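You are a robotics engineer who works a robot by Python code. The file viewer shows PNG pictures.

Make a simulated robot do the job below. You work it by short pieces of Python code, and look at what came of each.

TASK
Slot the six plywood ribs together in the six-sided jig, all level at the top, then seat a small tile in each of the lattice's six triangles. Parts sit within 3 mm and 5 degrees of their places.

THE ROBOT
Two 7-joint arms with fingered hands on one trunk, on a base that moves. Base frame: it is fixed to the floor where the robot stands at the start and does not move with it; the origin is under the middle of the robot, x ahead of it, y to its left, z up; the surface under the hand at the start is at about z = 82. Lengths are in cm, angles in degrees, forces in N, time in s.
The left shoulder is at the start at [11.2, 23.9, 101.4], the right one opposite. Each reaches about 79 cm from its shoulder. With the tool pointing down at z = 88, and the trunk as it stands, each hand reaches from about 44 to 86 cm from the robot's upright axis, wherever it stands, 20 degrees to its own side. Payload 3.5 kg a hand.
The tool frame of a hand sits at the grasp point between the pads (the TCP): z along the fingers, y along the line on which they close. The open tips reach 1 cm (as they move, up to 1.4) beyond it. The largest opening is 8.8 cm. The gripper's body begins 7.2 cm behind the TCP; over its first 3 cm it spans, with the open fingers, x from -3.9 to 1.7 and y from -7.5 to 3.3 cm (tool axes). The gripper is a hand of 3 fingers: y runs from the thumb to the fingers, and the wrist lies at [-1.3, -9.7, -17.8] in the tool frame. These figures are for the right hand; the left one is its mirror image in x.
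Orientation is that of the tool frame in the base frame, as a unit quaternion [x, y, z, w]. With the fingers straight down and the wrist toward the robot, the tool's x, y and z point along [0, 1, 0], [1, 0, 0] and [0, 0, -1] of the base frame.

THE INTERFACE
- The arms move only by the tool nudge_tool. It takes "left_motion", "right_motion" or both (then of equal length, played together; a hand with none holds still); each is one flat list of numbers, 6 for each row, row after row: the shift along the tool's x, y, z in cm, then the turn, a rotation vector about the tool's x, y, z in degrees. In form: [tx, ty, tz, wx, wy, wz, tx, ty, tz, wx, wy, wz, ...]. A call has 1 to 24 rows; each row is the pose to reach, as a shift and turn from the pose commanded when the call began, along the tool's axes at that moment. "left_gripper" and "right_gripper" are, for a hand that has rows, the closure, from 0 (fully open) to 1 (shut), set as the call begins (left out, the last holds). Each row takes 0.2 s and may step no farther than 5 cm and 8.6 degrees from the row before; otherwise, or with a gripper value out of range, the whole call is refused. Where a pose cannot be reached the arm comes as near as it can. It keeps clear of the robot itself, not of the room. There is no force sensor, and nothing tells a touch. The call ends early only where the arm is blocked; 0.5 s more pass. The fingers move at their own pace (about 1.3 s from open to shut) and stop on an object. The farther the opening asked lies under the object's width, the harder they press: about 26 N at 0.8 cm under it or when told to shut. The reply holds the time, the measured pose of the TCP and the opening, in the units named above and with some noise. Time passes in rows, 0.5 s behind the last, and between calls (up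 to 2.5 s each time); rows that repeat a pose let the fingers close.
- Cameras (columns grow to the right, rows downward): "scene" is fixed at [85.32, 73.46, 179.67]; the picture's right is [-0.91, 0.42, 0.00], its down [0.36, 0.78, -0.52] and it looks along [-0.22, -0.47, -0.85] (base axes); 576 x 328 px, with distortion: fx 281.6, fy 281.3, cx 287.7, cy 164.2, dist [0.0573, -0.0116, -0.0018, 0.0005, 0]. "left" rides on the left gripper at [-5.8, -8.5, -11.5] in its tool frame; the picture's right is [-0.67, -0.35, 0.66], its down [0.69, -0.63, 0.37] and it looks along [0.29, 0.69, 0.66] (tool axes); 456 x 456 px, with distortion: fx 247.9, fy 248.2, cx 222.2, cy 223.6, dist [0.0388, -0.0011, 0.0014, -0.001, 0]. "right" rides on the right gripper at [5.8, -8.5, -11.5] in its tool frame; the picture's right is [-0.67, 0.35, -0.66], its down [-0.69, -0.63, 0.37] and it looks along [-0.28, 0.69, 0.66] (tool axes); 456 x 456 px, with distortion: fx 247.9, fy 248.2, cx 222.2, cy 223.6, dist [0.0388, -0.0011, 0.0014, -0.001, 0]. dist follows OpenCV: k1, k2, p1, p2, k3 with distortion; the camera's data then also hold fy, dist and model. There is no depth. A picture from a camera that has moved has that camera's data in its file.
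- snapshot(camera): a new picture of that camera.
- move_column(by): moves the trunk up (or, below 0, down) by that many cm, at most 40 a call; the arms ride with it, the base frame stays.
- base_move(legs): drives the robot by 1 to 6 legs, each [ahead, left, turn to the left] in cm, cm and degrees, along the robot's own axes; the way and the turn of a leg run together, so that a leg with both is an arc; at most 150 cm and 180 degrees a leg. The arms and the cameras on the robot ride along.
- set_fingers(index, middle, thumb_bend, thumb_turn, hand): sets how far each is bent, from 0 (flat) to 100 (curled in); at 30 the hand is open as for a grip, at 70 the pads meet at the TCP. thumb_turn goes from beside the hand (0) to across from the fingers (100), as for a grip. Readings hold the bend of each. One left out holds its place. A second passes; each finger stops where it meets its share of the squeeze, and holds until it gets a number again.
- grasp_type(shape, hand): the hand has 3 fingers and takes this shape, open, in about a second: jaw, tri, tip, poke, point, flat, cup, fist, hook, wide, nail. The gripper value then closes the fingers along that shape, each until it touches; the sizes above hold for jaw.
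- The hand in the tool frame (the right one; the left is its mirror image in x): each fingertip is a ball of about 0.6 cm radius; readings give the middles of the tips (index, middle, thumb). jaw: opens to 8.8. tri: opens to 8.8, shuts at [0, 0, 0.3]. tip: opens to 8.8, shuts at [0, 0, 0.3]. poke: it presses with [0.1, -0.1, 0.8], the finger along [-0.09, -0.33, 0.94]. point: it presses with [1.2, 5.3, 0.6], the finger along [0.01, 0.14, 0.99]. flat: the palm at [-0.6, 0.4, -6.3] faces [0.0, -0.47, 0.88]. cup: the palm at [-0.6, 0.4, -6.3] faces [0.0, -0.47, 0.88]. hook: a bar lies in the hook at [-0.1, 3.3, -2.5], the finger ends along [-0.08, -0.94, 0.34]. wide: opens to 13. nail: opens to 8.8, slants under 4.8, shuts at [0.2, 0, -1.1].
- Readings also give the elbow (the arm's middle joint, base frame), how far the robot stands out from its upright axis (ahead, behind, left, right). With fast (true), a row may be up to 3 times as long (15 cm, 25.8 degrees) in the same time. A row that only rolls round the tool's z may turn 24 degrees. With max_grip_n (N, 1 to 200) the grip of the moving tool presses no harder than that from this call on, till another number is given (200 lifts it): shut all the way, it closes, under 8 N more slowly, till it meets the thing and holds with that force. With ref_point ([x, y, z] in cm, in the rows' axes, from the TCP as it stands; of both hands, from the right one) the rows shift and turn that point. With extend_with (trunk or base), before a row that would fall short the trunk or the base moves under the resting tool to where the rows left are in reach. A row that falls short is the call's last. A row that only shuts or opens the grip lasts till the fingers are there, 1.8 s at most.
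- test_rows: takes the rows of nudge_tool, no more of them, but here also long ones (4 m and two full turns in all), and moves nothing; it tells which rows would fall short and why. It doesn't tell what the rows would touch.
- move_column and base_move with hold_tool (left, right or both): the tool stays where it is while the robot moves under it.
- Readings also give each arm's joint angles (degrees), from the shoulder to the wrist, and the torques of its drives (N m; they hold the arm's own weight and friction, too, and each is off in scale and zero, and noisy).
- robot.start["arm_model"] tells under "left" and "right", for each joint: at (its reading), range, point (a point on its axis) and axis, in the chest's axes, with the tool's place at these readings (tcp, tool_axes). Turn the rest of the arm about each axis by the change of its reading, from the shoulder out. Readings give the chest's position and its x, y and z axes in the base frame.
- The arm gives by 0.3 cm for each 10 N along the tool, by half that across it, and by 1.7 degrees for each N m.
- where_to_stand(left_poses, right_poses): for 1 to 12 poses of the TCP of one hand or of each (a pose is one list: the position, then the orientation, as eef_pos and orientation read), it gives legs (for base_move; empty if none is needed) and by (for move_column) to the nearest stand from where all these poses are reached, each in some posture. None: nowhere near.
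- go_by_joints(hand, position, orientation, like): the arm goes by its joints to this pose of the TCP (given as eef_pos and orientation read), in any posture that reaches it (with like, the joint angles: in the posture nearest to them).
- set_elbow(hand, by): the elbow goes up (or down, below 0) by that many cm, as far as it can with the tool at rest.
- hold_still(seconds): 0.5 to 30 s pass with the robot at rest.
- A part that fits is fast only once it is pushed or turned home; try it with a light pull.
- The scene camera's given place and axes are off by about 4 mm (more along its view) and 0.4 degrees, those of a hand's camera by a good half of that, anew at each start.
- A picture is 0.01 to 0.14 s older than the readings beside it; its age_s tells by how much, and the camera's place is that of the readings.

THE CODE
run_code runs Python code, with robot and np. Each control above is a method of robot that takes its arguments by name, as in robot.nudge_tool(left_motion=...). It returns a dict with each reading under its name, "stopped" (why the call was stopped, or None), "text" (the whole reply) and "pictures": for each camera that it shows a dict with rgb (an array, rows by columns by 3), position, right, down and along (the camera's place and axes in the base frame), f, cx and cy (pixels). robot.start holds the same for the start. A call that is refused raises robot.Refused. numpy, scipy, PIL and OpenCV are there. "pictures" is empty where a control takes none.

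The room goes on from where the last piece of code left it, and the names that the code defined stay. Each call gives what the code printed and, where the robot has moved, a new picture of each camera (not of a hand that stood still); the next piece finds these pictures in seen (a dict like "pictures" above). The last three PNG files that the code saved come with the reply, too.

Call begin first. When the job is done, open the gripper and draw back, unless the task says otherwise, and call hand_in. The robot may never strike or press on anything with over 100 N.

Request:
begin()

```text
The code runs in /workdir/runs/start0.
t: 0.0
left_eef_pos: [39.62, 26.37, 109.65]
left_orientation: [0.706, 0.708, 0.0, 0.001]
left_width: 8.77
left_shape: jaw
left_bend: [30.0, 30.0, 30.0, 97.0]
left_fingertips: [[-0.52, 4.89, 0.14], [0.94, 5.02, 0.25], [-0.02, -5.0, 0.07]]
left_joint angles: [39.8, 121.6, 25.1, 125.4, 144.0, -99.1, 84.4]
left_joint torques: [3.48, 7.69, 4.3, -3.39, -0.24, 0.13, 0.06]
left_elbow: [12.62, 48.86, 118.16]
right_eef_pos: [40.29, -4.56, 107.09]
right_orientation: [0.707, 0.707, -0.001, 0.0]
right_width: 8.76
right_shape: jaw
right_bend: [30.0, 30.0, 30.0, 97.0]
right_fingertips: [[0.45, 4.95, 0.22], [-0.91, 4.99, 0.35], [0.04, -5.0, 0.08]]
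right_joint angles: [144.3, 59.7, -73.3, 124.7, -118.7, 114.7, -120.6]
right_joint torques: [8.93, 1.61, 3.41, -3.6, -0.48, -0.34, -0.01]
right_elbow: [32.06, -34.58, 123.26]
trunk travel left (down, up): [-11.3, 34.1]
robot x, y, heading: [-0.17, -0.13, 0.0]
stands out: [46.6, 23.9, 56.6, 40.3]
chest position: [6.37, 0.11, 102.49]
chest axes: [[0.9527, -0.0002, -0.304], [0.0, 1.0, -0.0008], [0.304, 0.0008, 0.9527]]
at 0 s; pictures: scene, right, left
```

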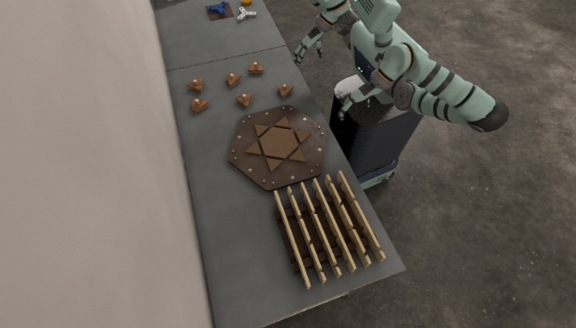

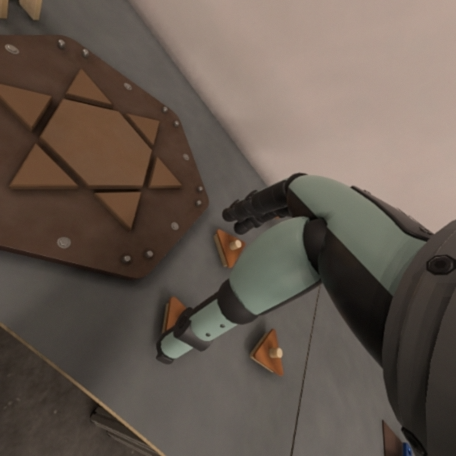

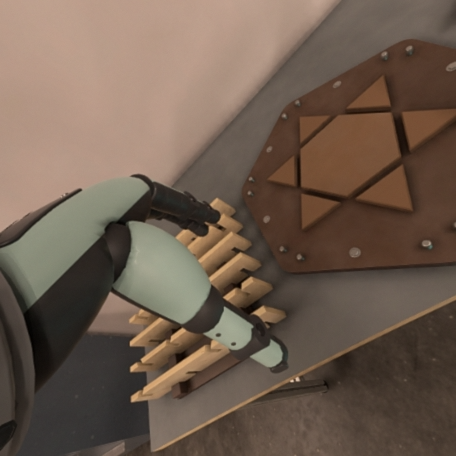

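```python
from PIL import Image
import cv2, json
S=robot.start
print(S.keys())
for k,p in S['pictures'].items():
    print(k,{a:(b if a!='rgb' else b.shape) for a,b in p.items()})
print(S['arm_model'])
def up(img,box=None,s=3):
    if box is not None:
        img=img[box[1]:box[3],box[0]:box[2]]
    return cv2.resize(img,None,fx=s,fy=s,interpolation=cv2.INTER_CUBIC)
def save(n,img): Image.fromarray(img).save(n)
save('a.png',up(S['pictures']['scene']['rgb'],(170,40,420,310),4))
save('b.png',up(S['pictures']['left']['rgb'],None,2))
save('c.png',up(S['pictures']['right']['rgb'],None,2))
```

```text
dict_keys(['stopped', 'text', 't', 'left_eef_pos', 'left_orientation', 'left_width', 'left_shape', 'left_bend', 'left_fingertips', 'left_joint angles', 'left_joint torques', 'left_elbow', 'right_eef_pos', 'right_orientation', 'right_width', 'right_shape', 'right_bend', 'right_fingertips', 'right_joint angles', 'right_joint torques', 'right_elbow', 'trunk travel left (down, up)', 'robot x, y, heading', 'stands out', 'chest position', 'chest axes', 'pictures', 'arm_model'])
scene {'position': array([ 85.32,  73.46, 179.67]), 'right': array([-0.9086,  0.4177,  0.    ]), 'down': array([ 0.3571,  0.7768, -0.5187]), 'along': array([-0.2167, -0.4713, -0.855 ]), 'f': 281.6, 'cx': 287.7, 'cy': 164.2, 'fy': 281.3, 'dist': array([ 0.0573, -0.0116, -0.0018,  0.0005,  0.    ]), 'model': 'radial', 'age_s': 0.044, 'rgb': (328, 576, 3)}
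right {'position': array([ 31.69,   1.2 , 118.46]), 'right': array([ 0.3508, -0.6691,  0.6552]), 'down': array([-0.6295, -0.6864, -0.364 ]), 'along': array([ 0.6933, -0.2847, -0.6621]), 'f': 247.9, 'cx': 222.2, 'cy': 223.6, 'fy': 248.2, 'dist': array([ 0.0388, -0.0011,  0.0014, -0.001 ,  0.    ]), 'model': 'radial', 'age_s': 0.039, 'rgb': (456, 456, 3)}
left {'position': array([ 31.08,  20.45, 121.04]), 'right': array([-0.3494, -0.6704, -0.6546]), 'down': array([-0.6304,  0.685 , -0.3652]), 'along': array([ 0.6932,  0.2851, -0.6619]), 'f': 247.9, 'cx': 222.2, 'cy': 223.6, 'fy': 248.2, 'dist': array([ 0.0388, -0.0011,  0.0014, -0.001 ,  0.    ]), 'model': 'radial', 'age_s': 0.038, 'rgb': (456, 456, 3)}
{'left': {'at': [39.79, 121.57, 25.08, 125.38, 144.03, -99.11, 84.35], 'range': [[-66.0, 170.0], [-23.0, 147.0], [-147.0, 147.0], [2.0, 144.0], [-164.0, 164.0], [-164.0, 164.0], [-172.0, 172.0]], 'point': [[3.63, 17.22, 0.05], [4.9, 23.82, 0.5], [3.44, 31.67, 4.74], [1.3, 48.92, 17.0], [5.7, 43.03, 23.16], [14.34, 27.46, 30.96], [18.84, 27.46, 27.8]], 'axis': [[0.0012, -0.9551, -0.2963], [0.7664, -0.1894, 0.6138], [0.1607, -0.8686, -0.4687], [0.8882, 0.3344, -0.3152], [-0.4441, 0.801, -0.4015], [-0.9047, -0.0862, -0.4172], [-0.818, -0.0012, 0.5752]], 'slides': [False, False, False, False, False, False, False], 'tcp': [29.02, 26.21, 17.01], 'tool_axes': [[-0.0012, 1.0, 0.0003], [0.9517, 0.0011, 0.3072], [0.3071, 0.0006, -0.9517]]}, 'right': {'at': [144.28, 59.65, -73.34, 124.74, -118.71, 114.71, -120.61], 'range': [[-66.0, 170.0], [-23.0, 147.0], [-147.0, 147.0], [2.0, 144.0], [-164.0, 164.0], [-164.0, 164.0], [-172.0, 172.0]], 'point': [[3.63, -17.38, 0.03], [4.79, -23.06, 3.47], [8.65, -27.29, 10.46], [18.09, -34.63, 28.06], [18.19, -25.24, 30.02], [15.73, -6.0, 28.71], [20.23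, -5.99, 25.54]], 'axis': [[-0.0008, -0.9556, 0.2948], [0.8138, -0.1719, -0.5551], [0.4282, -0.4684, 0.7728], [-0.8923, -0.0838, 0.4436], [-0.1264, 0.9897, -0.0674], [-0.0213, 0.4416, -0.897], [0.8172, 0.0013, -0.5764]], 'slides': [False, False, False, False, False, False, False], 'tcp': [30.39, -4.7, 14.74], 'tool_axes': [[-0.001, 1.0, 0.0007], [0.9521, 0.0007, 0.3058], [0.3058, 0.001, -0.9521]]}}
at 0 s; pictures: a.png, b.png, c.png
```

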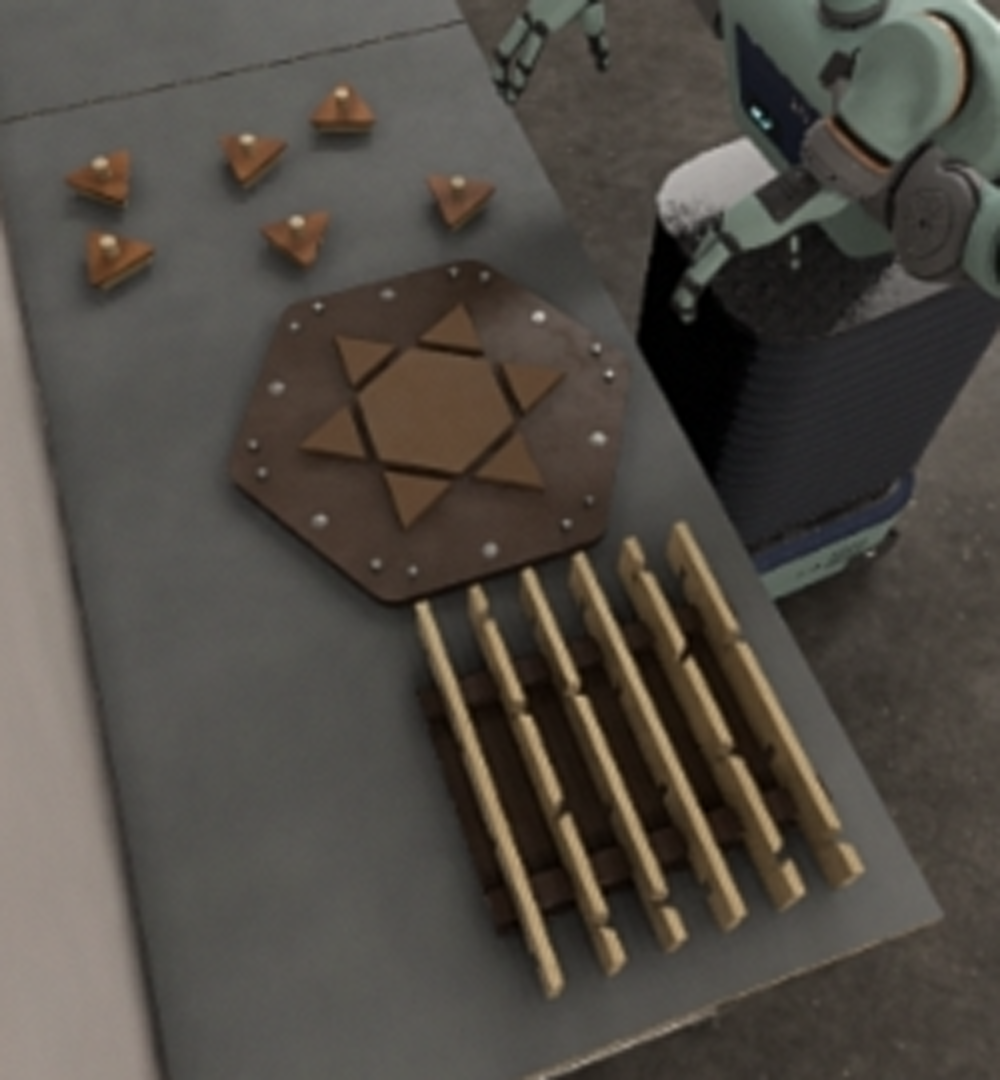

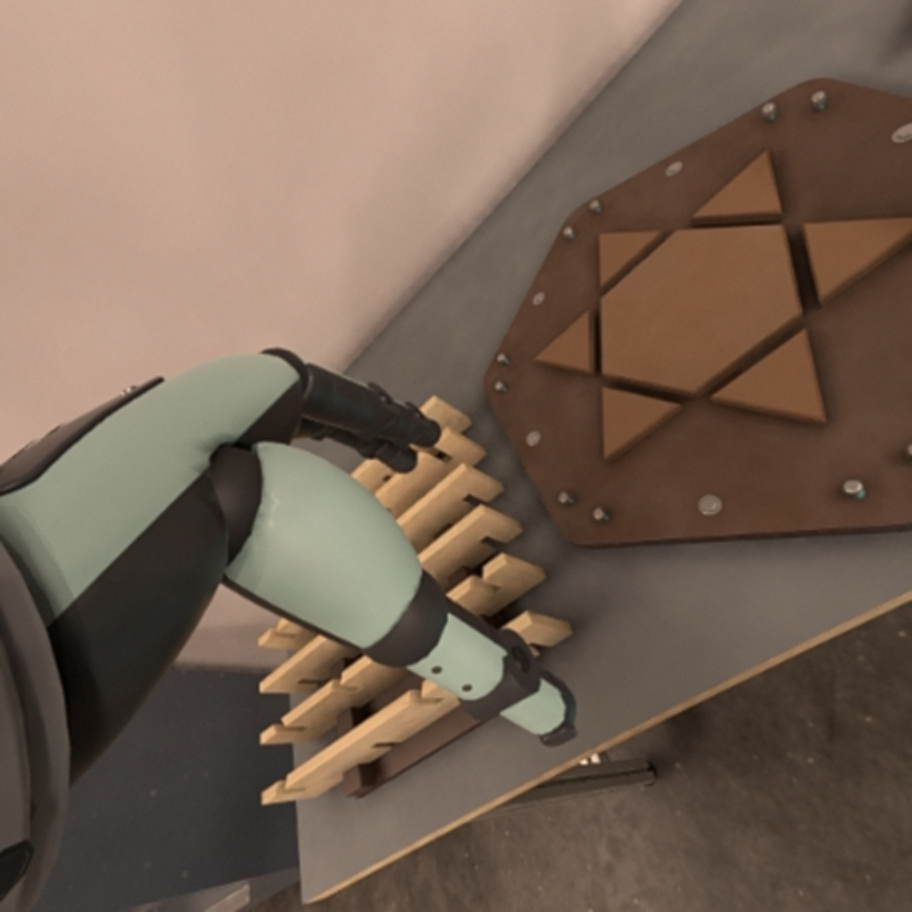

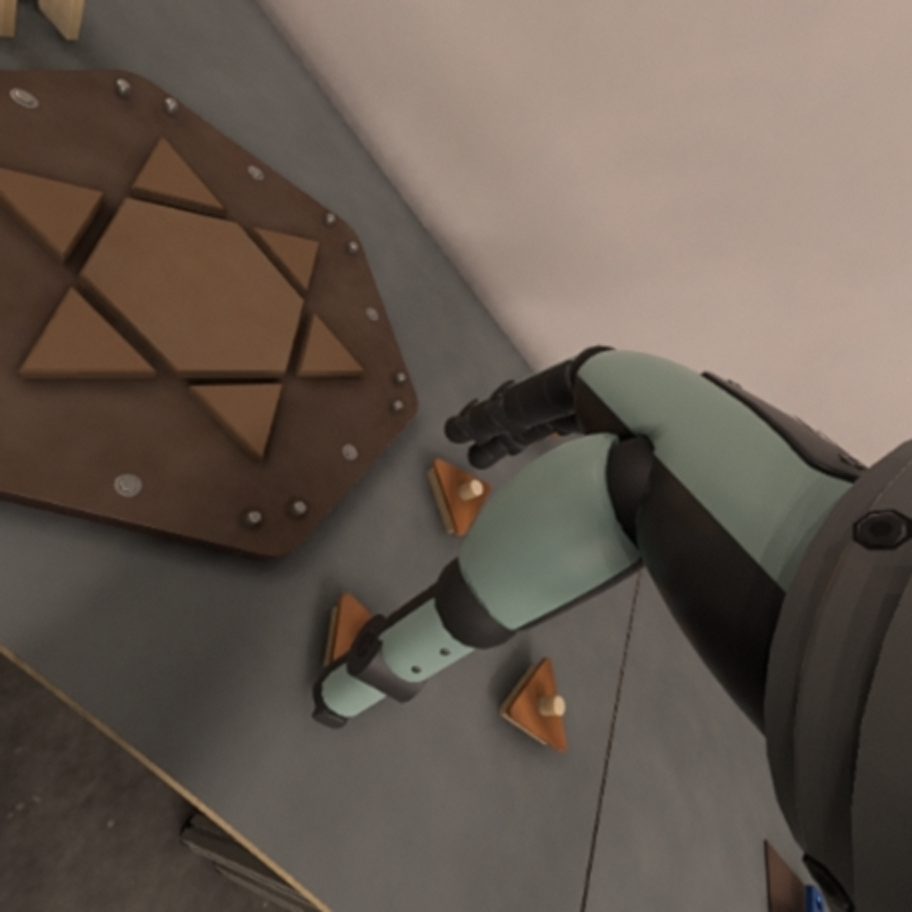

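```python
from scipy.spatial.transform import Rotation as Rot
from scipy.optimize import least_squares
np.set_printoptions(precision=3,suppress=True,linewidth=160)
def camRK(p):
    R=np.array([p['right'],p['down'],p['along']],float)
    u,_,vt=np.linalg.svd(R); R=u@vt
    K=np.array([[p['f'],0,p['cx']],[0,p['fy'],p['cy']],[0,0,1.]])
    return R,np.array(p['position'],float),K,np.array(p['dist'],float)
def proj(p,X):
    R,c,K,d=camRK(p)
    X=np.asarray(X,float); Y=(X-c)@R.T
    x=Y[...,0]/Y[...,2]; y=Y[...,1]/Y[...,2]; r2=x*x+y*y
    k=1+d[0]*r2+d[1]*r2*r2
    xd=x*k+2*d[2]*x*y+d[3]*(r2+2*x*x); yd=y*k+d[2]*(r2+2*y*y)+2*d[3]*x*y
    o=np.stack([K[0,0]*xd+K[0,2],K[1,1]*yd+K[1,2]],-1)
    o[(Y[...,2]<=0.1)|(r2>3.5)]=-1e4
    return o
def ray(p,uv):
    R,c,K,d=camRK(p)
    uv=np.asarray(uv,float).reshape(-1,1,2)
    n=cv2.undistortPoints(uv,K,d).reshape(-1,2)
    v=np.c_[n,np.ones(len(n))]@R
    return c,v/np.linalg.norm(v,axis=1,keepdims=True)
def onz(p,uv,z):
    c,v=ray(p,uv); return c+v*((z-c[2])/v[:,2:3])
def tri(obs):
    A=np.zeros((3,3));b=np.zeros(3)
    for p,uv in obs:
        c,v=ray(p,uv);v=v[0];M=np.eye(3)-np.outer(v,v);A+=M;b+=M@c
    X=np.linalg.solve(A,b)
    return X,[np.round(proj(p,X)-np.array(uv),1) for p,uv in obs]
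def ortho(p,z,xr,yr,s=20,grid=5):
    # picture up = +x, picture left = +y
    xs=xr[1]-np.arange(int((xr[1]-xr[0])*s))/s; ys=yr[1]-np.arange(int((yr[1]-yr[0])*s))/s
    X=np.stack([np.repeat(xs[:,None],len(ys),1),np.repeat(ys[None],len(xs),0),np.full((len(xs),len(ys)),z)],-1)
    uv=proj(p,X).astype(np.float32)
    im=cv2.remap(p['rgb'],uv[...,0],uv[...,1],cv2.INTER_CUBIC)
    im=np.ascontiguousarray(im)
    if grid:
        for x in np.arange(np.ceil(xr[0]/grid)*grid,xr[1],grid):
            r=int(round((xr[1]-x)*s)); cv2.putText(im,'%g'%x,(2,r-2),0,0.45,(255,255,0),1)
            for y in np.arange(np.ceil(yr[0]/grid)*grid,yr[1],grid):
                c=int(round((yr[1]-y)*s)); cv2.drawMarker(im,(c,r),(0,255,255),0,7,1)
        for y in np.arange(np.ceil(yr[0]/grid)*grid,yr[1],grid):
            c=int(round((yr[1]-y)*s)); cv2.putText(im,'%g'%y,(c+2,12),0,0.45,(255,255,0),1)
    return im
P0=S['pictures']
save('a.png',ortho(P0['scene'],83,(28,90),(-35,65),12))
save('b.png',ortho(P0['left'],84,(30,75),(-10,35),20))
save('c.png',ortho(P0['right'],84,(30,75),(-15,30),20))
print(tri([(P0['left'],(826/2,421/2)),(P0['right'],(19/2,375/2))]))
print(tri([(P0['left'],(767/2,150/2)),(P0['right'],(319/2,241/2))]))
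```

```text
(array([46.095, 12.14 , 84.321]), [array([-0.5, -0.4]), array([-0.6,  0.4])])
(array([53.977,  5.938, 99.365]), [array([ -6.2, -11.9]), array([-10.9,   6.5])])
at 0 s; pictures: a.png, b.png, c.png
```

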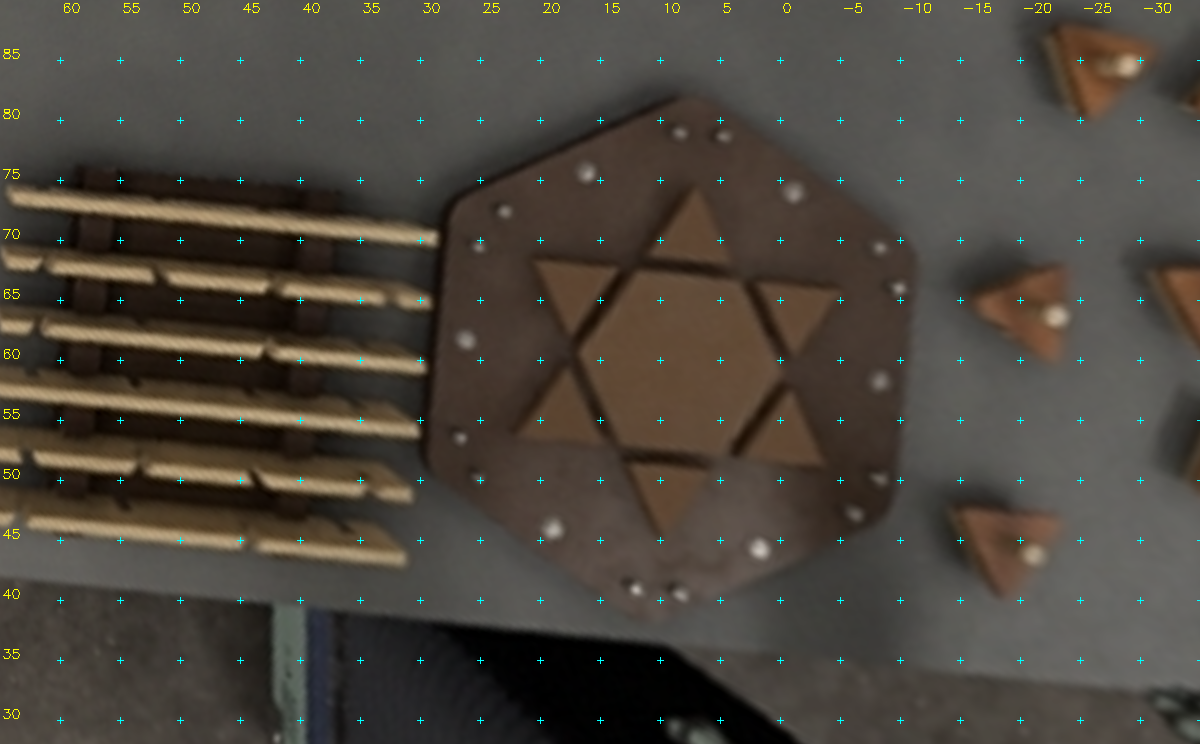

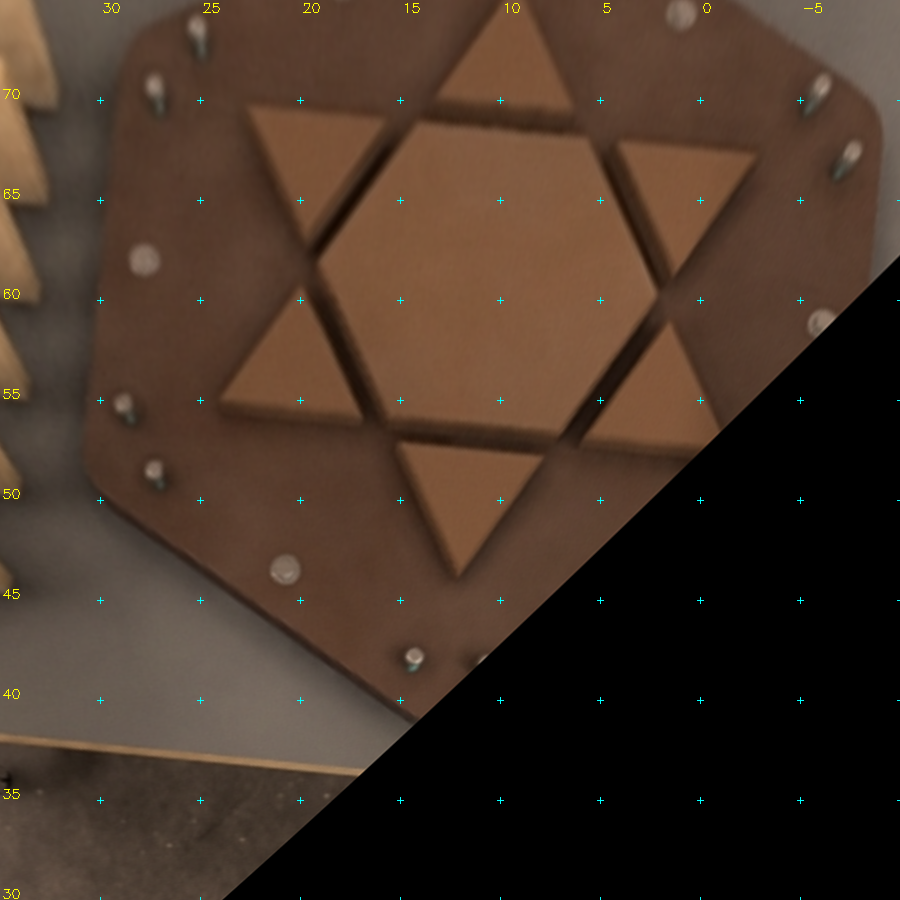

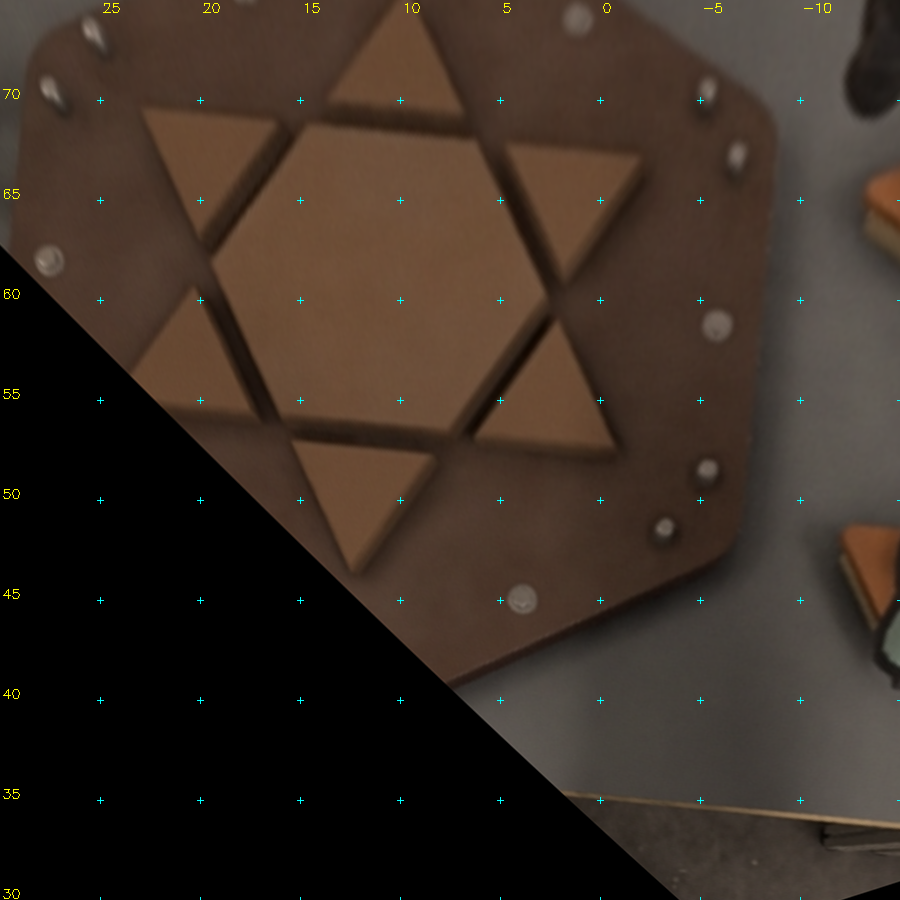

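```python
import time
last=dict(S)
def upd(r):
    global last
    last={**last,**{k:v for k,v in r.items()}}
    return r
def T_of(pos,q):
    T=np.eye(4);T[:3,:3]=Rot.from_quat(q).as_matrix();T[:3,3]=pos;return T
def meas(h,r=None):
    r=r or last
    return T_of(r[h+'_eef_pos'],r[h+'_orientation'])
for i in range(4):
    r=upd(robot.hold_still(seconds=0.5))
    print(r['t'],r['left_eef_pos'],r['left_orientation'],r['right_eef_pos'],r['robot x, y, heading'])
r=robot.snapshot(camera='left')
print(r.keys()); print(r['text']); print({a:b for a,b in r['pictures']['left'].items() if a!='rgb'})
```

```text
0.5 [39.65, 26.39, 109.7] [0.706, 0.708, -0.001, 0.0] [40.28, -4.52, 107.06] [-0.17, -0.13, 0.0]
1.0 [39.64, 26.39, 109.7] [0.706, 0.708, -0.001, 0.0] [40.28, -4.52, 107.05] [-0.17, -0.13, 0.0]
1.5 [39.64, 26.39, 109.7] [0.706, 0.708, -0.001, 0.0] [40.28, -4.52, 107.06] [-0.17, -0.13, 0.0]
2.0 [39.64, 26.39, 109.7] [0.706, 0.708, -0.001, 0.0] [40.28, -4.52, 107.06] [-0.17, -0.13, 0.0]
dict_keys(['stopped', 'text', 'taken', 'pictures'])
taken
{'position': array([ 31.14,  20.43, 121.2 ]), 'right': array([-0.349, -0.671, -0.654]), 'down': array([-0.631,  0.684, -0.366]), 'along': array([ 0.693,  0.285, -0.662]), 'f': 247.9, 'cx': 222.2, 'cy': 223.6, 'fy': 248.2, 'dist': array([ 0.039, -0.001,  0.001, -0.001,  0.   ]), 'model': 'radial', 'age_s': 0.02}
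at 2 s; pictures: scene
```

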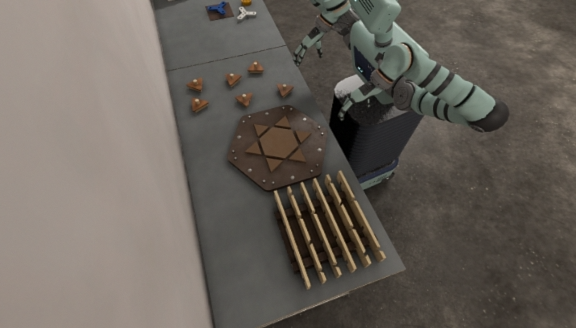

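```python
cmd={'left':meas('left'),'right':meas('right')}
def sync(h): cmd[h]=meas(h)
def down(x,y,z,yaw=0,tilt=0,roll=0):
    # yaw: angle of tool y (thumb->fingers) from base +x, ccw; tilt about tool x; roll about tool y
    R0=np.array([[0,1,0],[1,0,0],[0,0,-1.]]).T
    T=np.eye(4);T[:3,:3]=Rot.from_euler('z',yaw,degrees=True).as_matrix()@R0@Rot.from_euler('XY',[tilt,roll],degrees=True).as_matrix();T[:3,3]=[x,y,z];return T
def rel(A,B):
    D=np.linalg.inv(A)@B
    return np.r_[D[:3,3],Rot.from_matrix(D[:3,:3]).as_rotvec(degrees=True)]
def interp(A,B,step=3,astep=7):
    d=rel(A,B); n=int(max(1,np.ceil(np.linalg.norm(d[:3])/step),np.ceil(np.linalg.norm(d[3:])/astep)))
    out=[]
    for i in range(1,n+1):
        D=np.eye(4);D[:3,3]=d[:3]*i/n;D[:3,:3]=Rot.from_rotvec(d[3:]*i/n,degrees=True).as_matrix();out.append(A@D)
    return out
def play(h,Ts,grip=None,**kw):
    r=None
    for i in range(0,len(Ts),20):
        ch=Ts[i:i+20]
        a={h+'_motion':[float(v) for T in ch for v in rel(cmd[h],T)]}
        if grip is not None and i==0: a[h+'_gripper']=float(grip)
        r=upd(robot.nudge_tool(**a,**kw))
        cmd[h]=ch[-1].copy()
        if r['stopped']:
            print('STOPPED',r['stopped']); print(r['text'][:600]); sync(h); raise RuntimeError('stopped')
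    return r
def go(h,*Ts,step=3,astep=7,grip=None,hold=0,**kw):
    A=cmd[h];L=[]
    for T in Ts: L+=interp(A,T,step,astep);A=T
    L+= [L[-1]]*hold
    return play(h,L,grip,**kw)
def err(h,T):
    M=meas(h)
    return np.r_[M[:3,3]-T[:3,3],Rot.from_matrix(M[:3,:3]@T[:3,:3].T).as_rotvec(degrees=True)]
def pose(T): return [float(v) for v in np.r_[T[:3,3],Rot.from_matrix(T[:3,:3]).as_quat()]]
def test(h,*Ts):
    r=robot.test_rows(**{h+'_motion':[float(v) for T in Ts for v in rel(cmd[h],T)]})
    return r['text']
def st(h):
    M=meas(h); y=M[:3,1]
    print(h,'t',last['t'],'pos',M[:3,3],'yaw %.2f'%np.degrees(np.arctan2(y[1],y[0])),'z',M[:3,2],'err',err(h,cmd[h]),'w',last[h+'_width'],'q',last[h+'_joint angles'])
shots=[]
def snap(h,tag=''):
    p=dict(robot.snapshot(camera=h)['pictures'][h]); p['cam']=h;p['tag']=tag
    if h!='scene': p['T']=meas(h)
    shots.append(p); return p
for T in [down(45,35,104,0),down(50,45,104,0),down(72,47,88,-5),down(45,47,88,-5),down(61,11,88,-65),down(61,11,88,55),down(61,11,88,-125),down(61,11,88,115)]:
    print(T[:3,3],test('left',T))
```

```text
[ 45.  35. 104.] every row is in reach
left fingertips at the last pose, as now bent (base frame): [[49.8, 34.4, 103.9], [49.9, 35.8, 103.8], [39.9, 34.9, 103.9]]
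[ 50.  45. 104.] every row is in reach
left fingertips at the last pose, as now bent (base frame): [[54.8, 44.4, 103.9], [54.9, 45.8, 103.8], [44.9, 44.9, 104.0]]
[72. 47. 88.] left hand would fall short: row 1 (row 1: joint 1, 2 at its end (1 is at the shoulder); short by 3.7 cm and 0.0 degrees; another posture of the arm reaches the last pose; with extend_with the robot looks for a place from which the rows are in reach)
left fingertips at the last pose, as now bent (base frame): [[76.8, 46.0, 87.9], [77.0, 47.4, 87.8], [66.9, 47.4, 88.0]]
[45. 47. 88.] every row is in reach
left fingertips at the last pose, as now bent (base frame): [[49.8, 46.0, 87.9], [50.0, 47.4, 87.8], [39.9, 47.4, 88.0]]
[61. 11. 88.] left hand would fall short: row 1 (row 1: joint 2 at its end (1 is at the shoulder); short by 5.6 cm and 11.0 degrees; another posture of the arm reaches the last pose; with extend_with the robot looks for a place from which the rows are in reach)
left fingertips at the last pose, as now bent (base frame): [[62.5, 6.3, 87.9], [63.8, 6.8, 87.8], [58.7, 15.5, 88.0]]
[61. 11. 88.] left hand would fall short: row 1 (row 1: joint 2 at its end (1 is at the shoulder); short by 15.4 cm and 25.0 degrees; another posture of the arm reaches the last pose; with extend_with the robot looks for a place from which the rows are in reach)
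left fingertips at the last pose, as now bent (base frame): [[64.1, 14.6, 87.9], [63.0, 15.5, 87.8], [58.0, 6.8, 88.0]]
[61. 11. 88.] left hand would fall short: row 1 (row 1: joint 2, 5 at its end (1 is at the shoulder); short by 10.3 cm and 37.0 degrees; another posture of the arm reaches the last pose; with extend_with the robot looks for a place from which the rows are in reach)
left fingertips at the last pose, as now bent (base frame): [[57.6, 7.2, 87.9], [58.7, 6.3, 87.8], [63.7, 15.0, 88.0]]
[61. 11. 88.] left hand would fall short: row 1 (row 1: joint 2 at its end (1 is at the shoulder); short by 19.8 cm and 67.0 degrees; another posture of the arm reaches the last pose; with extend_with the robot looks for a place from which the rows are in reach)
left fingertips at the last pose, as now bent (base frame): [[59.2, 15.6, 87.9], [57.9, 15.1, 87.8], [63.0, 6.4, 88.0]]
at 2 s; pictures: scene
```

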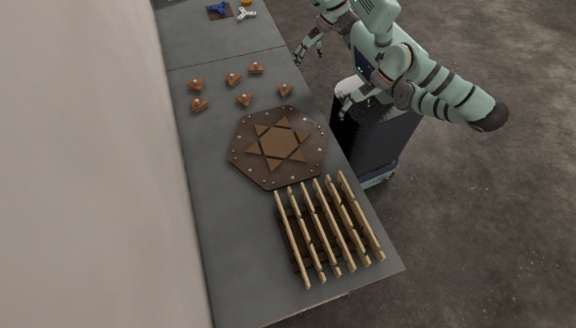

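```python
AM=S['arm_model']
def chestT(r=None):
    r=r or last
    T=np.eye(4);R=np.array(r['chest axes']).T;u,_,vt=np.linalg.svd(R);T[:3,:3]=u@vt;T[:3,3]=r['chest position'];return T
def rod(a,t):
    K=np.array([[0,-a[2],a[1]],[a[2],0,-a[0]],[-a[1],a[0],0]]);return np.eye(3)+np.sin(t)*K+(1-np.cos(t))*K@K
AX={h:np.array(AM[h]['axis'])/np.linalg.norm(AM[h]['axis'],axis=1,keepdims=True) for h in AM}
PT={h:np.array(AM[h]['point']) for h in AM}
RG={h:np.array(AM[h]['range']) for h in AM}
def T0f(h):
    T=np.eye(4);R=np.array(AM[h]['tool_axes']).T;u,_,vt=np.linalg.svd(R);T[:3,:3]=u@vt;T[:3,3]=AM[h]['tcp'];return T
TT0={h:T0f(h) for h in AM}
def fk(h,q,C=None,full=False):
    T=(chestT() if C is None else C).copy();pts=[];axs=[]
    for i in range(7):
        pts.append(T[:3,:3]@PT[h][i]+T[:3,3]);axs.append(T[:3,:3]@AX[h][i])
        R=rod(AX[h][i],np.radians(q[i]-AM[h]['at'][i]));D=np.eye(4);D[:3,:3]=R;D[:3,3]=PT[h][i]-R@PT[h][i];T=T@D
    T=T@TT0[h]
    return (T,np.array(pts),np.array(axs)) if full else T
def ik(h,T,q0,C=None,it=60,center=0.0,mg=2):
    C=chestT() if C is None else C
    q=np.array(q0,float);lo=RG[h][:,0]+mg;hi=RG[h][:,1]-mg;mid=(lo+hi)/2
    for k in range(it):
        F,p,a=fk(h,q,C,True)
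        e=np.r_[T[:3,3]-F[:3,3],20*Rot.from_matrix(T[:3,:3]@F[:3,:3].T).as_rotvec()]
        if np.linalg.norm(e)<0.01 and (center==0 or k>25): break
        J=np.r_[np.cross(a,F[:3,3]-p).T,20*a.T]
        free=np.ones(7,bool)
        for _ in range(3):
            Jf=J*free
            Ji=Jf.T@np.linalg.inv(Jf@Jf.T+0.5*np.eye(6))
            dq=Ji@e
            if center and k<it-12:
                g=-((q-mid)/((hi-lo)/2))**5*center*free
                dq=dq+(np.eye(7)-np.linalg.pinv(Jf)@Jf)@g
            dq=np.degrees(dq);m=np.abs(dq).max()
            if m>15:dq*=15/m
            bad=((q+dq<lo)&(q<=lo+1e-6))|((q+dq>hi)&(q>=hi-1e-6))
            if not (bad&free).any():break
            free&=~bad
        q=np.clip(q+dq,lo,hi)
    F,p,a=fk(h,q,C,True)
    e=np.r_[T[:3,3]-F[:3,3],20*Rot.from_matrix(T[:3,:3]@F[:3,:3].T).as_rotvec()]
    return q,np.linalg.norm(e),p
def margin(h,q): return np.minimum(q-RG[h][:,0],RG[h][:,1]-q).min()
rng=np.random.default_rng(0)
def allik(h,T,n=30,C=None):
    out=[]
    for i in range(n):
        q,e,p=ik(h,T,rng.uniform(RG[h][:,0],RG[h][:,1]),C,center=0.3)
        if e<0.1 and not any(np.abs(q-o[0]).max()<25 for o in out): out.append((q,margin(h,q),p[3],p[5]))
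    return sorted(out,key=lambda o:-o[1])
t=time.time()
for T in [down(71,47,88,-5),down(45,47,88,-5),down(61,11,88,-5),down(61,11,88,-65),down(61,11,88,55),down(61,11,88,-125),down(61,11,88,115),down(61,11,88,175)]:
    y=T[:3,1];print(T[:3,3],np.degrees(np.arctan2(y[1],y[0])))
    for o in allik('left',T,20)[:5]: print('   ',np.round(o[0]),round(o[1]),np.round(o[2]),np.round(o[3]))
print(time.time()-t)
```

```text
[71. 47. 88.] -5.0
    [ 98.  25.  83.  51. 112.  99.  94.] 48 [ 42.  29. 100.] [ 61.  49. 106.]
    [ 74.  49.  10.  50.  69. -99.  11.] 48 [36. 40. 95.] [ 61.  49. 106.]
    [ 94.  74. -74.  51. 120. -62.   8.] 44 [ 33.  45. 106.] [ 61.  49. 106.]
    [110.  26. 109.  51. -38. -85. -39.] 38 [ 42.  28. 105.] [ 61.  49. 106.]
    [  82.   70.  -47.   50. -115.   73.  152.] 20 [ 33.  45. 102.] [ 61.  49. 106.]
[45. 47. 88.] -5.0
    [  1.  71.  39. 116. 105. -96.  39.] 28 [10. 53. 93.] [ 35.  49. 106.]
    [115.  15. 106. 119.  72. 129.  22.] 25 [ 42.  21. 107.] [ 35.  49. 106.]
    [ 114.   15.  105.  119.  -13. -131.  -63.] 25 [ 42.  21. 106.] [ 35.  49. 106.]
    [104. 127. -97. 119. 108. -47.  22.] 20 [  7.  52. 112.] [ 35.  49. 106.]
    [ 77. 128. -76. 119. 114. -38.  17.] 19 [  8.  51. 115.] [ 35.  49. 106.]
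[61. 11. 88.] -5.0
    [109.  60. -84. 105.  88. -80.  95.] 39 [ 38.  38. 109.] [ 51.  13. 106.]
    [ 126.   59. -106.  105. -126.   64. -119.] 38 [ 37.  36. 115.] [ 51.  13. 106.]
    [  67.   -8.   12.  103.   42. -143.   54.] 15 [34. 14. 83.] [ 51.  13. 106.]
    [ 69. -14.  17. 103. 105. 139. 118.] 9 [33. 12. 84.] [ 51.  13. 106.]
[61. 11. 88.] -65.0
    [ 77.  46. -32.  88. 110. -96.  12.] 54 [38. 37. 94.] [ 58.  20. 106.]
    [102.  62. -77.  89. 126. -61.  -4.] 38 [ 37.  40. 107.] [ 58.  20. 106.]
    [  88.   57.  -54.   89. -106.   77.  142.] 30 [ 38.  40. 101.] [ 58.  20. 106.]
    [ 72.   6.  16.  88. 144. 157.  72.] 7 [37. 21. 86.] [ 58.  20. 106.]
    [131. -19. 122.  89.  77. 118.  34.] 4 [ 35.   3. 108.] [ 58.  20. 106.]
[61. 11. 88.] 55.0
    [ 135.   37. -118.   87. -116.   96.  -84.] 29 [ 39.  25. 118.] [ 54.   4. 106.]
    [ 127.   41. -105.   88.  119. -110.  161.] 11 [ 40.  27. 115.] [ 54.   4. 106.]
    [ 75. -17.  12.  86.  58. 154. 158.] 6 [34.  9. 87.] [ 54.   4. 106.]
    [  99.   38.  -63.   87.  162.  161. -137.] 2 [ 42.  29. 102.] [ 54.   4. 106.]
    [  76.  -21.   17.   86.   -4. -145.   99.] 2 [33.  7. 87.] [ 54.   4. 106.]
[61. 11. 88.] -125.00000000000001
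    [107.  42. -80.  51. -81. 112.  50.] 49 [ 42.  31. 106.] [ 68.  18. 106.]
    [ 126.   -1.  130.   51.  -28. -147.  -81.] 17 [ 40.  11. 108.] [ 68.  18. 106.]
    [126.  -1. 130.  51.  32. 148. -21.] 16 [ 40.  11. 108.] [ 68.  18. 106.]
    [  96.   38.  -51.   51.  156. -128.  -41.] 8 [ 42.  30. 101.] [ 68.  18. 106.]
[61. 11. 88.] 115.0
    [ 127.   21. -120.   48. -110.  136.  -77.] 27 [ 41.  18. 112.] [ 64.   2. 106.]
    [ 127.  -20.  120.   48.    2.  129. -117.] 3 [ 35.   4. 106.] [ 64.   2. 106.]
[61. 11. 88.] 175.0
5.279465436935425
at 2 s; pictures: none, as the robot has not moved
```

```python
go('left',down(44,46,108,0)); st('left'); a=snap('left','rack')
go('left',down(46,60,106,0)); st('left'); b=snap('left','rack')
save('a.png',up(a['rgb'],None,2)); save('b.png',up(b['rgb'],None,2))
```

```text
left t 3.9 pos [ 43.94  45.96 107.72] yaw -0.00 z [-0.001 -0.007 -1.   ] err [-0.06  -0.04  -0.28  -0.405  0.081  0.   ] w 8.77 q [32.4, 89.0, 39.9, 103.6, 139.4, -137.5, 71.4]
left t 6.0 pos [ 45.83  59.91 106.29] yaw -0.00 z [ 0.001  0.001 -1.   ] err [-0.17  -0.09   0.29   0.081 -0.081  0.   ] w 8.77 q [41.6, 84.2, 38.3, 75.8, 125.5, -140.8, 42.8]
at 6 s; pictures: scene, left, a.png, b.png
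```

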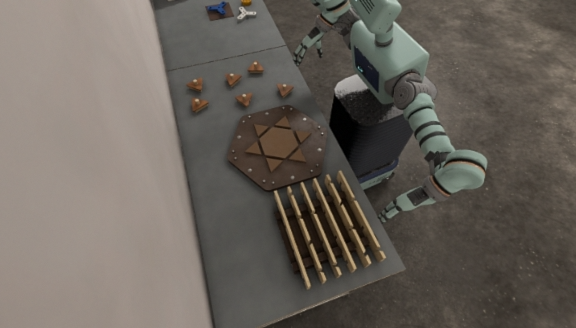

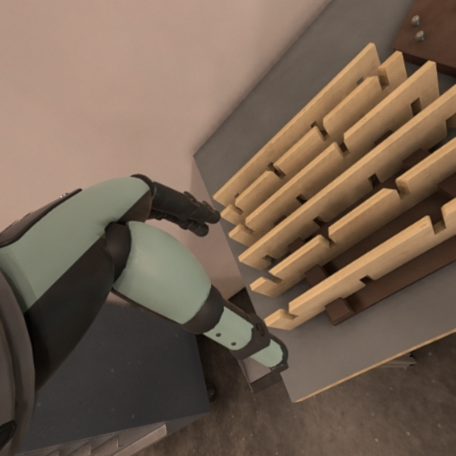

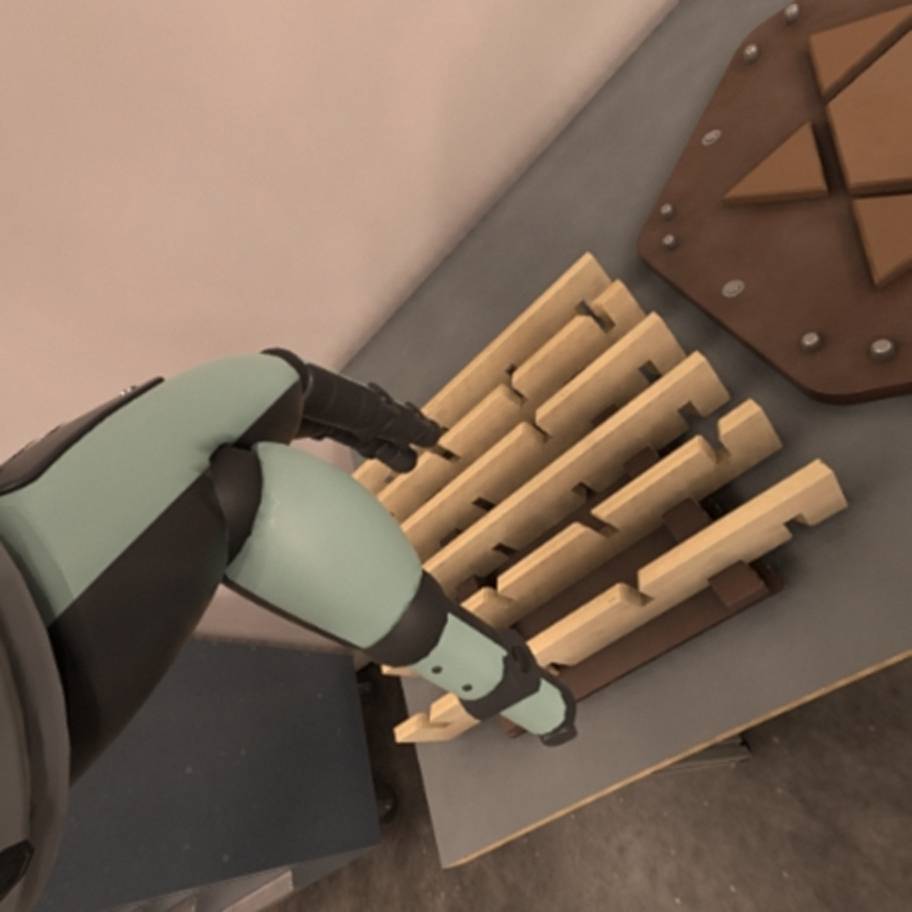

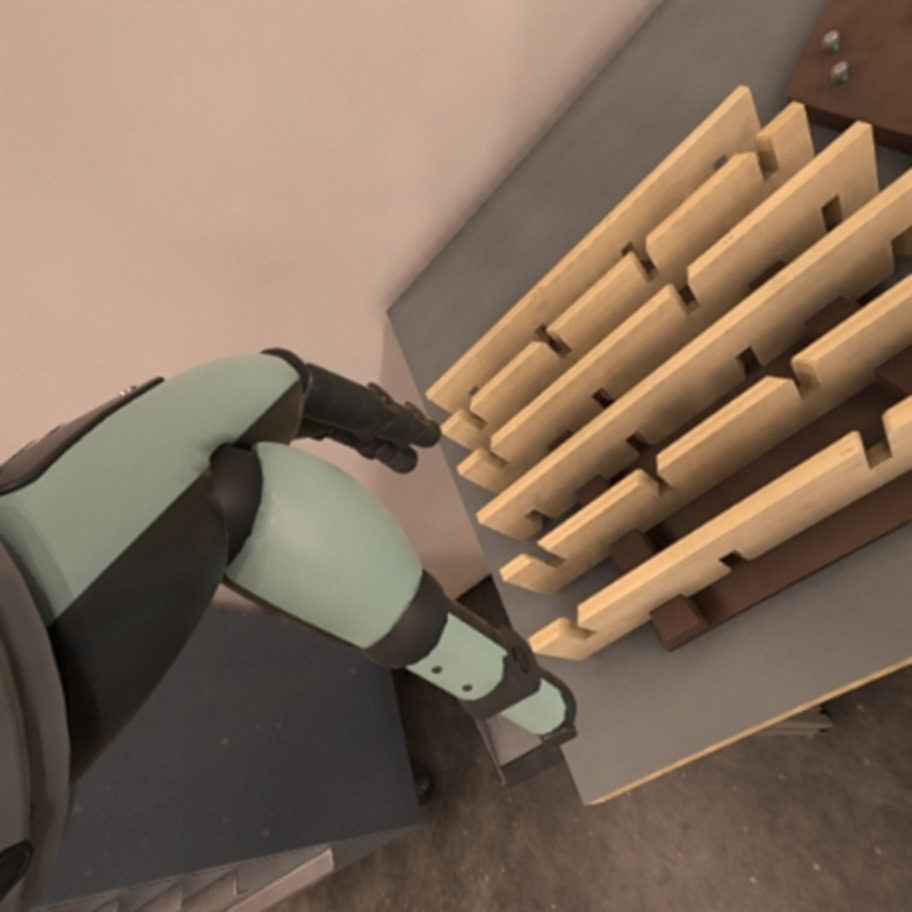

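```python
upd(robot.hold_still(seconds=0.5)); st('left'); print(last['chest position'])
def look(h,T,tag,**kw):
    go(h,T,hold=3,**kw); st(h); return snap(h,tag)
print(test('left',down(56,62,104,0),down(64,58,102,0),down(62,48,104,0)))
a=look('left',down(56,64,104,0),'rack')
b=look('left',down(65,58,102,0),'rack')
c=look('left',down(62,48,103,0),'rack')
print(last['chest position'])
for n,p in zip('abc',(a,b,c)): save(n+'.png',up(p['rgb'],None,2))
```

```text
left t 6.5 pos [ 45.84  59.92 106.28] yaw -0.00 z [ 0.001  0.001 -1.   ] err [-0.16  -0.08   0.28   0.081 -0.081  0.   ] w 8.77 q [41.6, 84.1, 38.3, 75.8, 125.5, -140.8, 42.8]
[6.47, 0.19, 102.67]
every row is in reach
left fingertips at the last pose, as now bent (base frame): [[66.8, 47.4, 103.9], [66.9, 48.8, 103.8], [56.9, 47.9, 104.0]]
left t 8.7 pos [ 55.87  63.96 104.15] yaw -0.00 z [ 0.001  0.001 -1.   ] err [-0.13  -0.04   0.15   0.081 -0.081  0.   ] w 8.77 q [81.2, 76.9, 13.0, 42.2, 92.5, -124.8, 12.9]
left t 10.1 pos [ 65.11  57.92 102.14] yaw -0.00 z [ 0.001  0.001 -1.   ] err [ 0.11  -0.08   0.14   0.081 -0.081  0.   ] w 8.77 q [94.7, 66.3, 1.8, 30.7, 77.7, -109.7, 7.5]
left t 11.6 pos [ 61.94  47.72 103.09] yaw -0.16 z [ 0.001  0.001 -1.   ] err [-0.06  -0.28   0.09   0.081 -0.081 -0.162] w 8.77 q [74.6, 65.5, 6.7, 72.8, 99.9, -130.8, 46.2]
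[6.57, 0.08, 102.32]
at 12 s; pictures: scene, left, a.png, b.png, c.png
```

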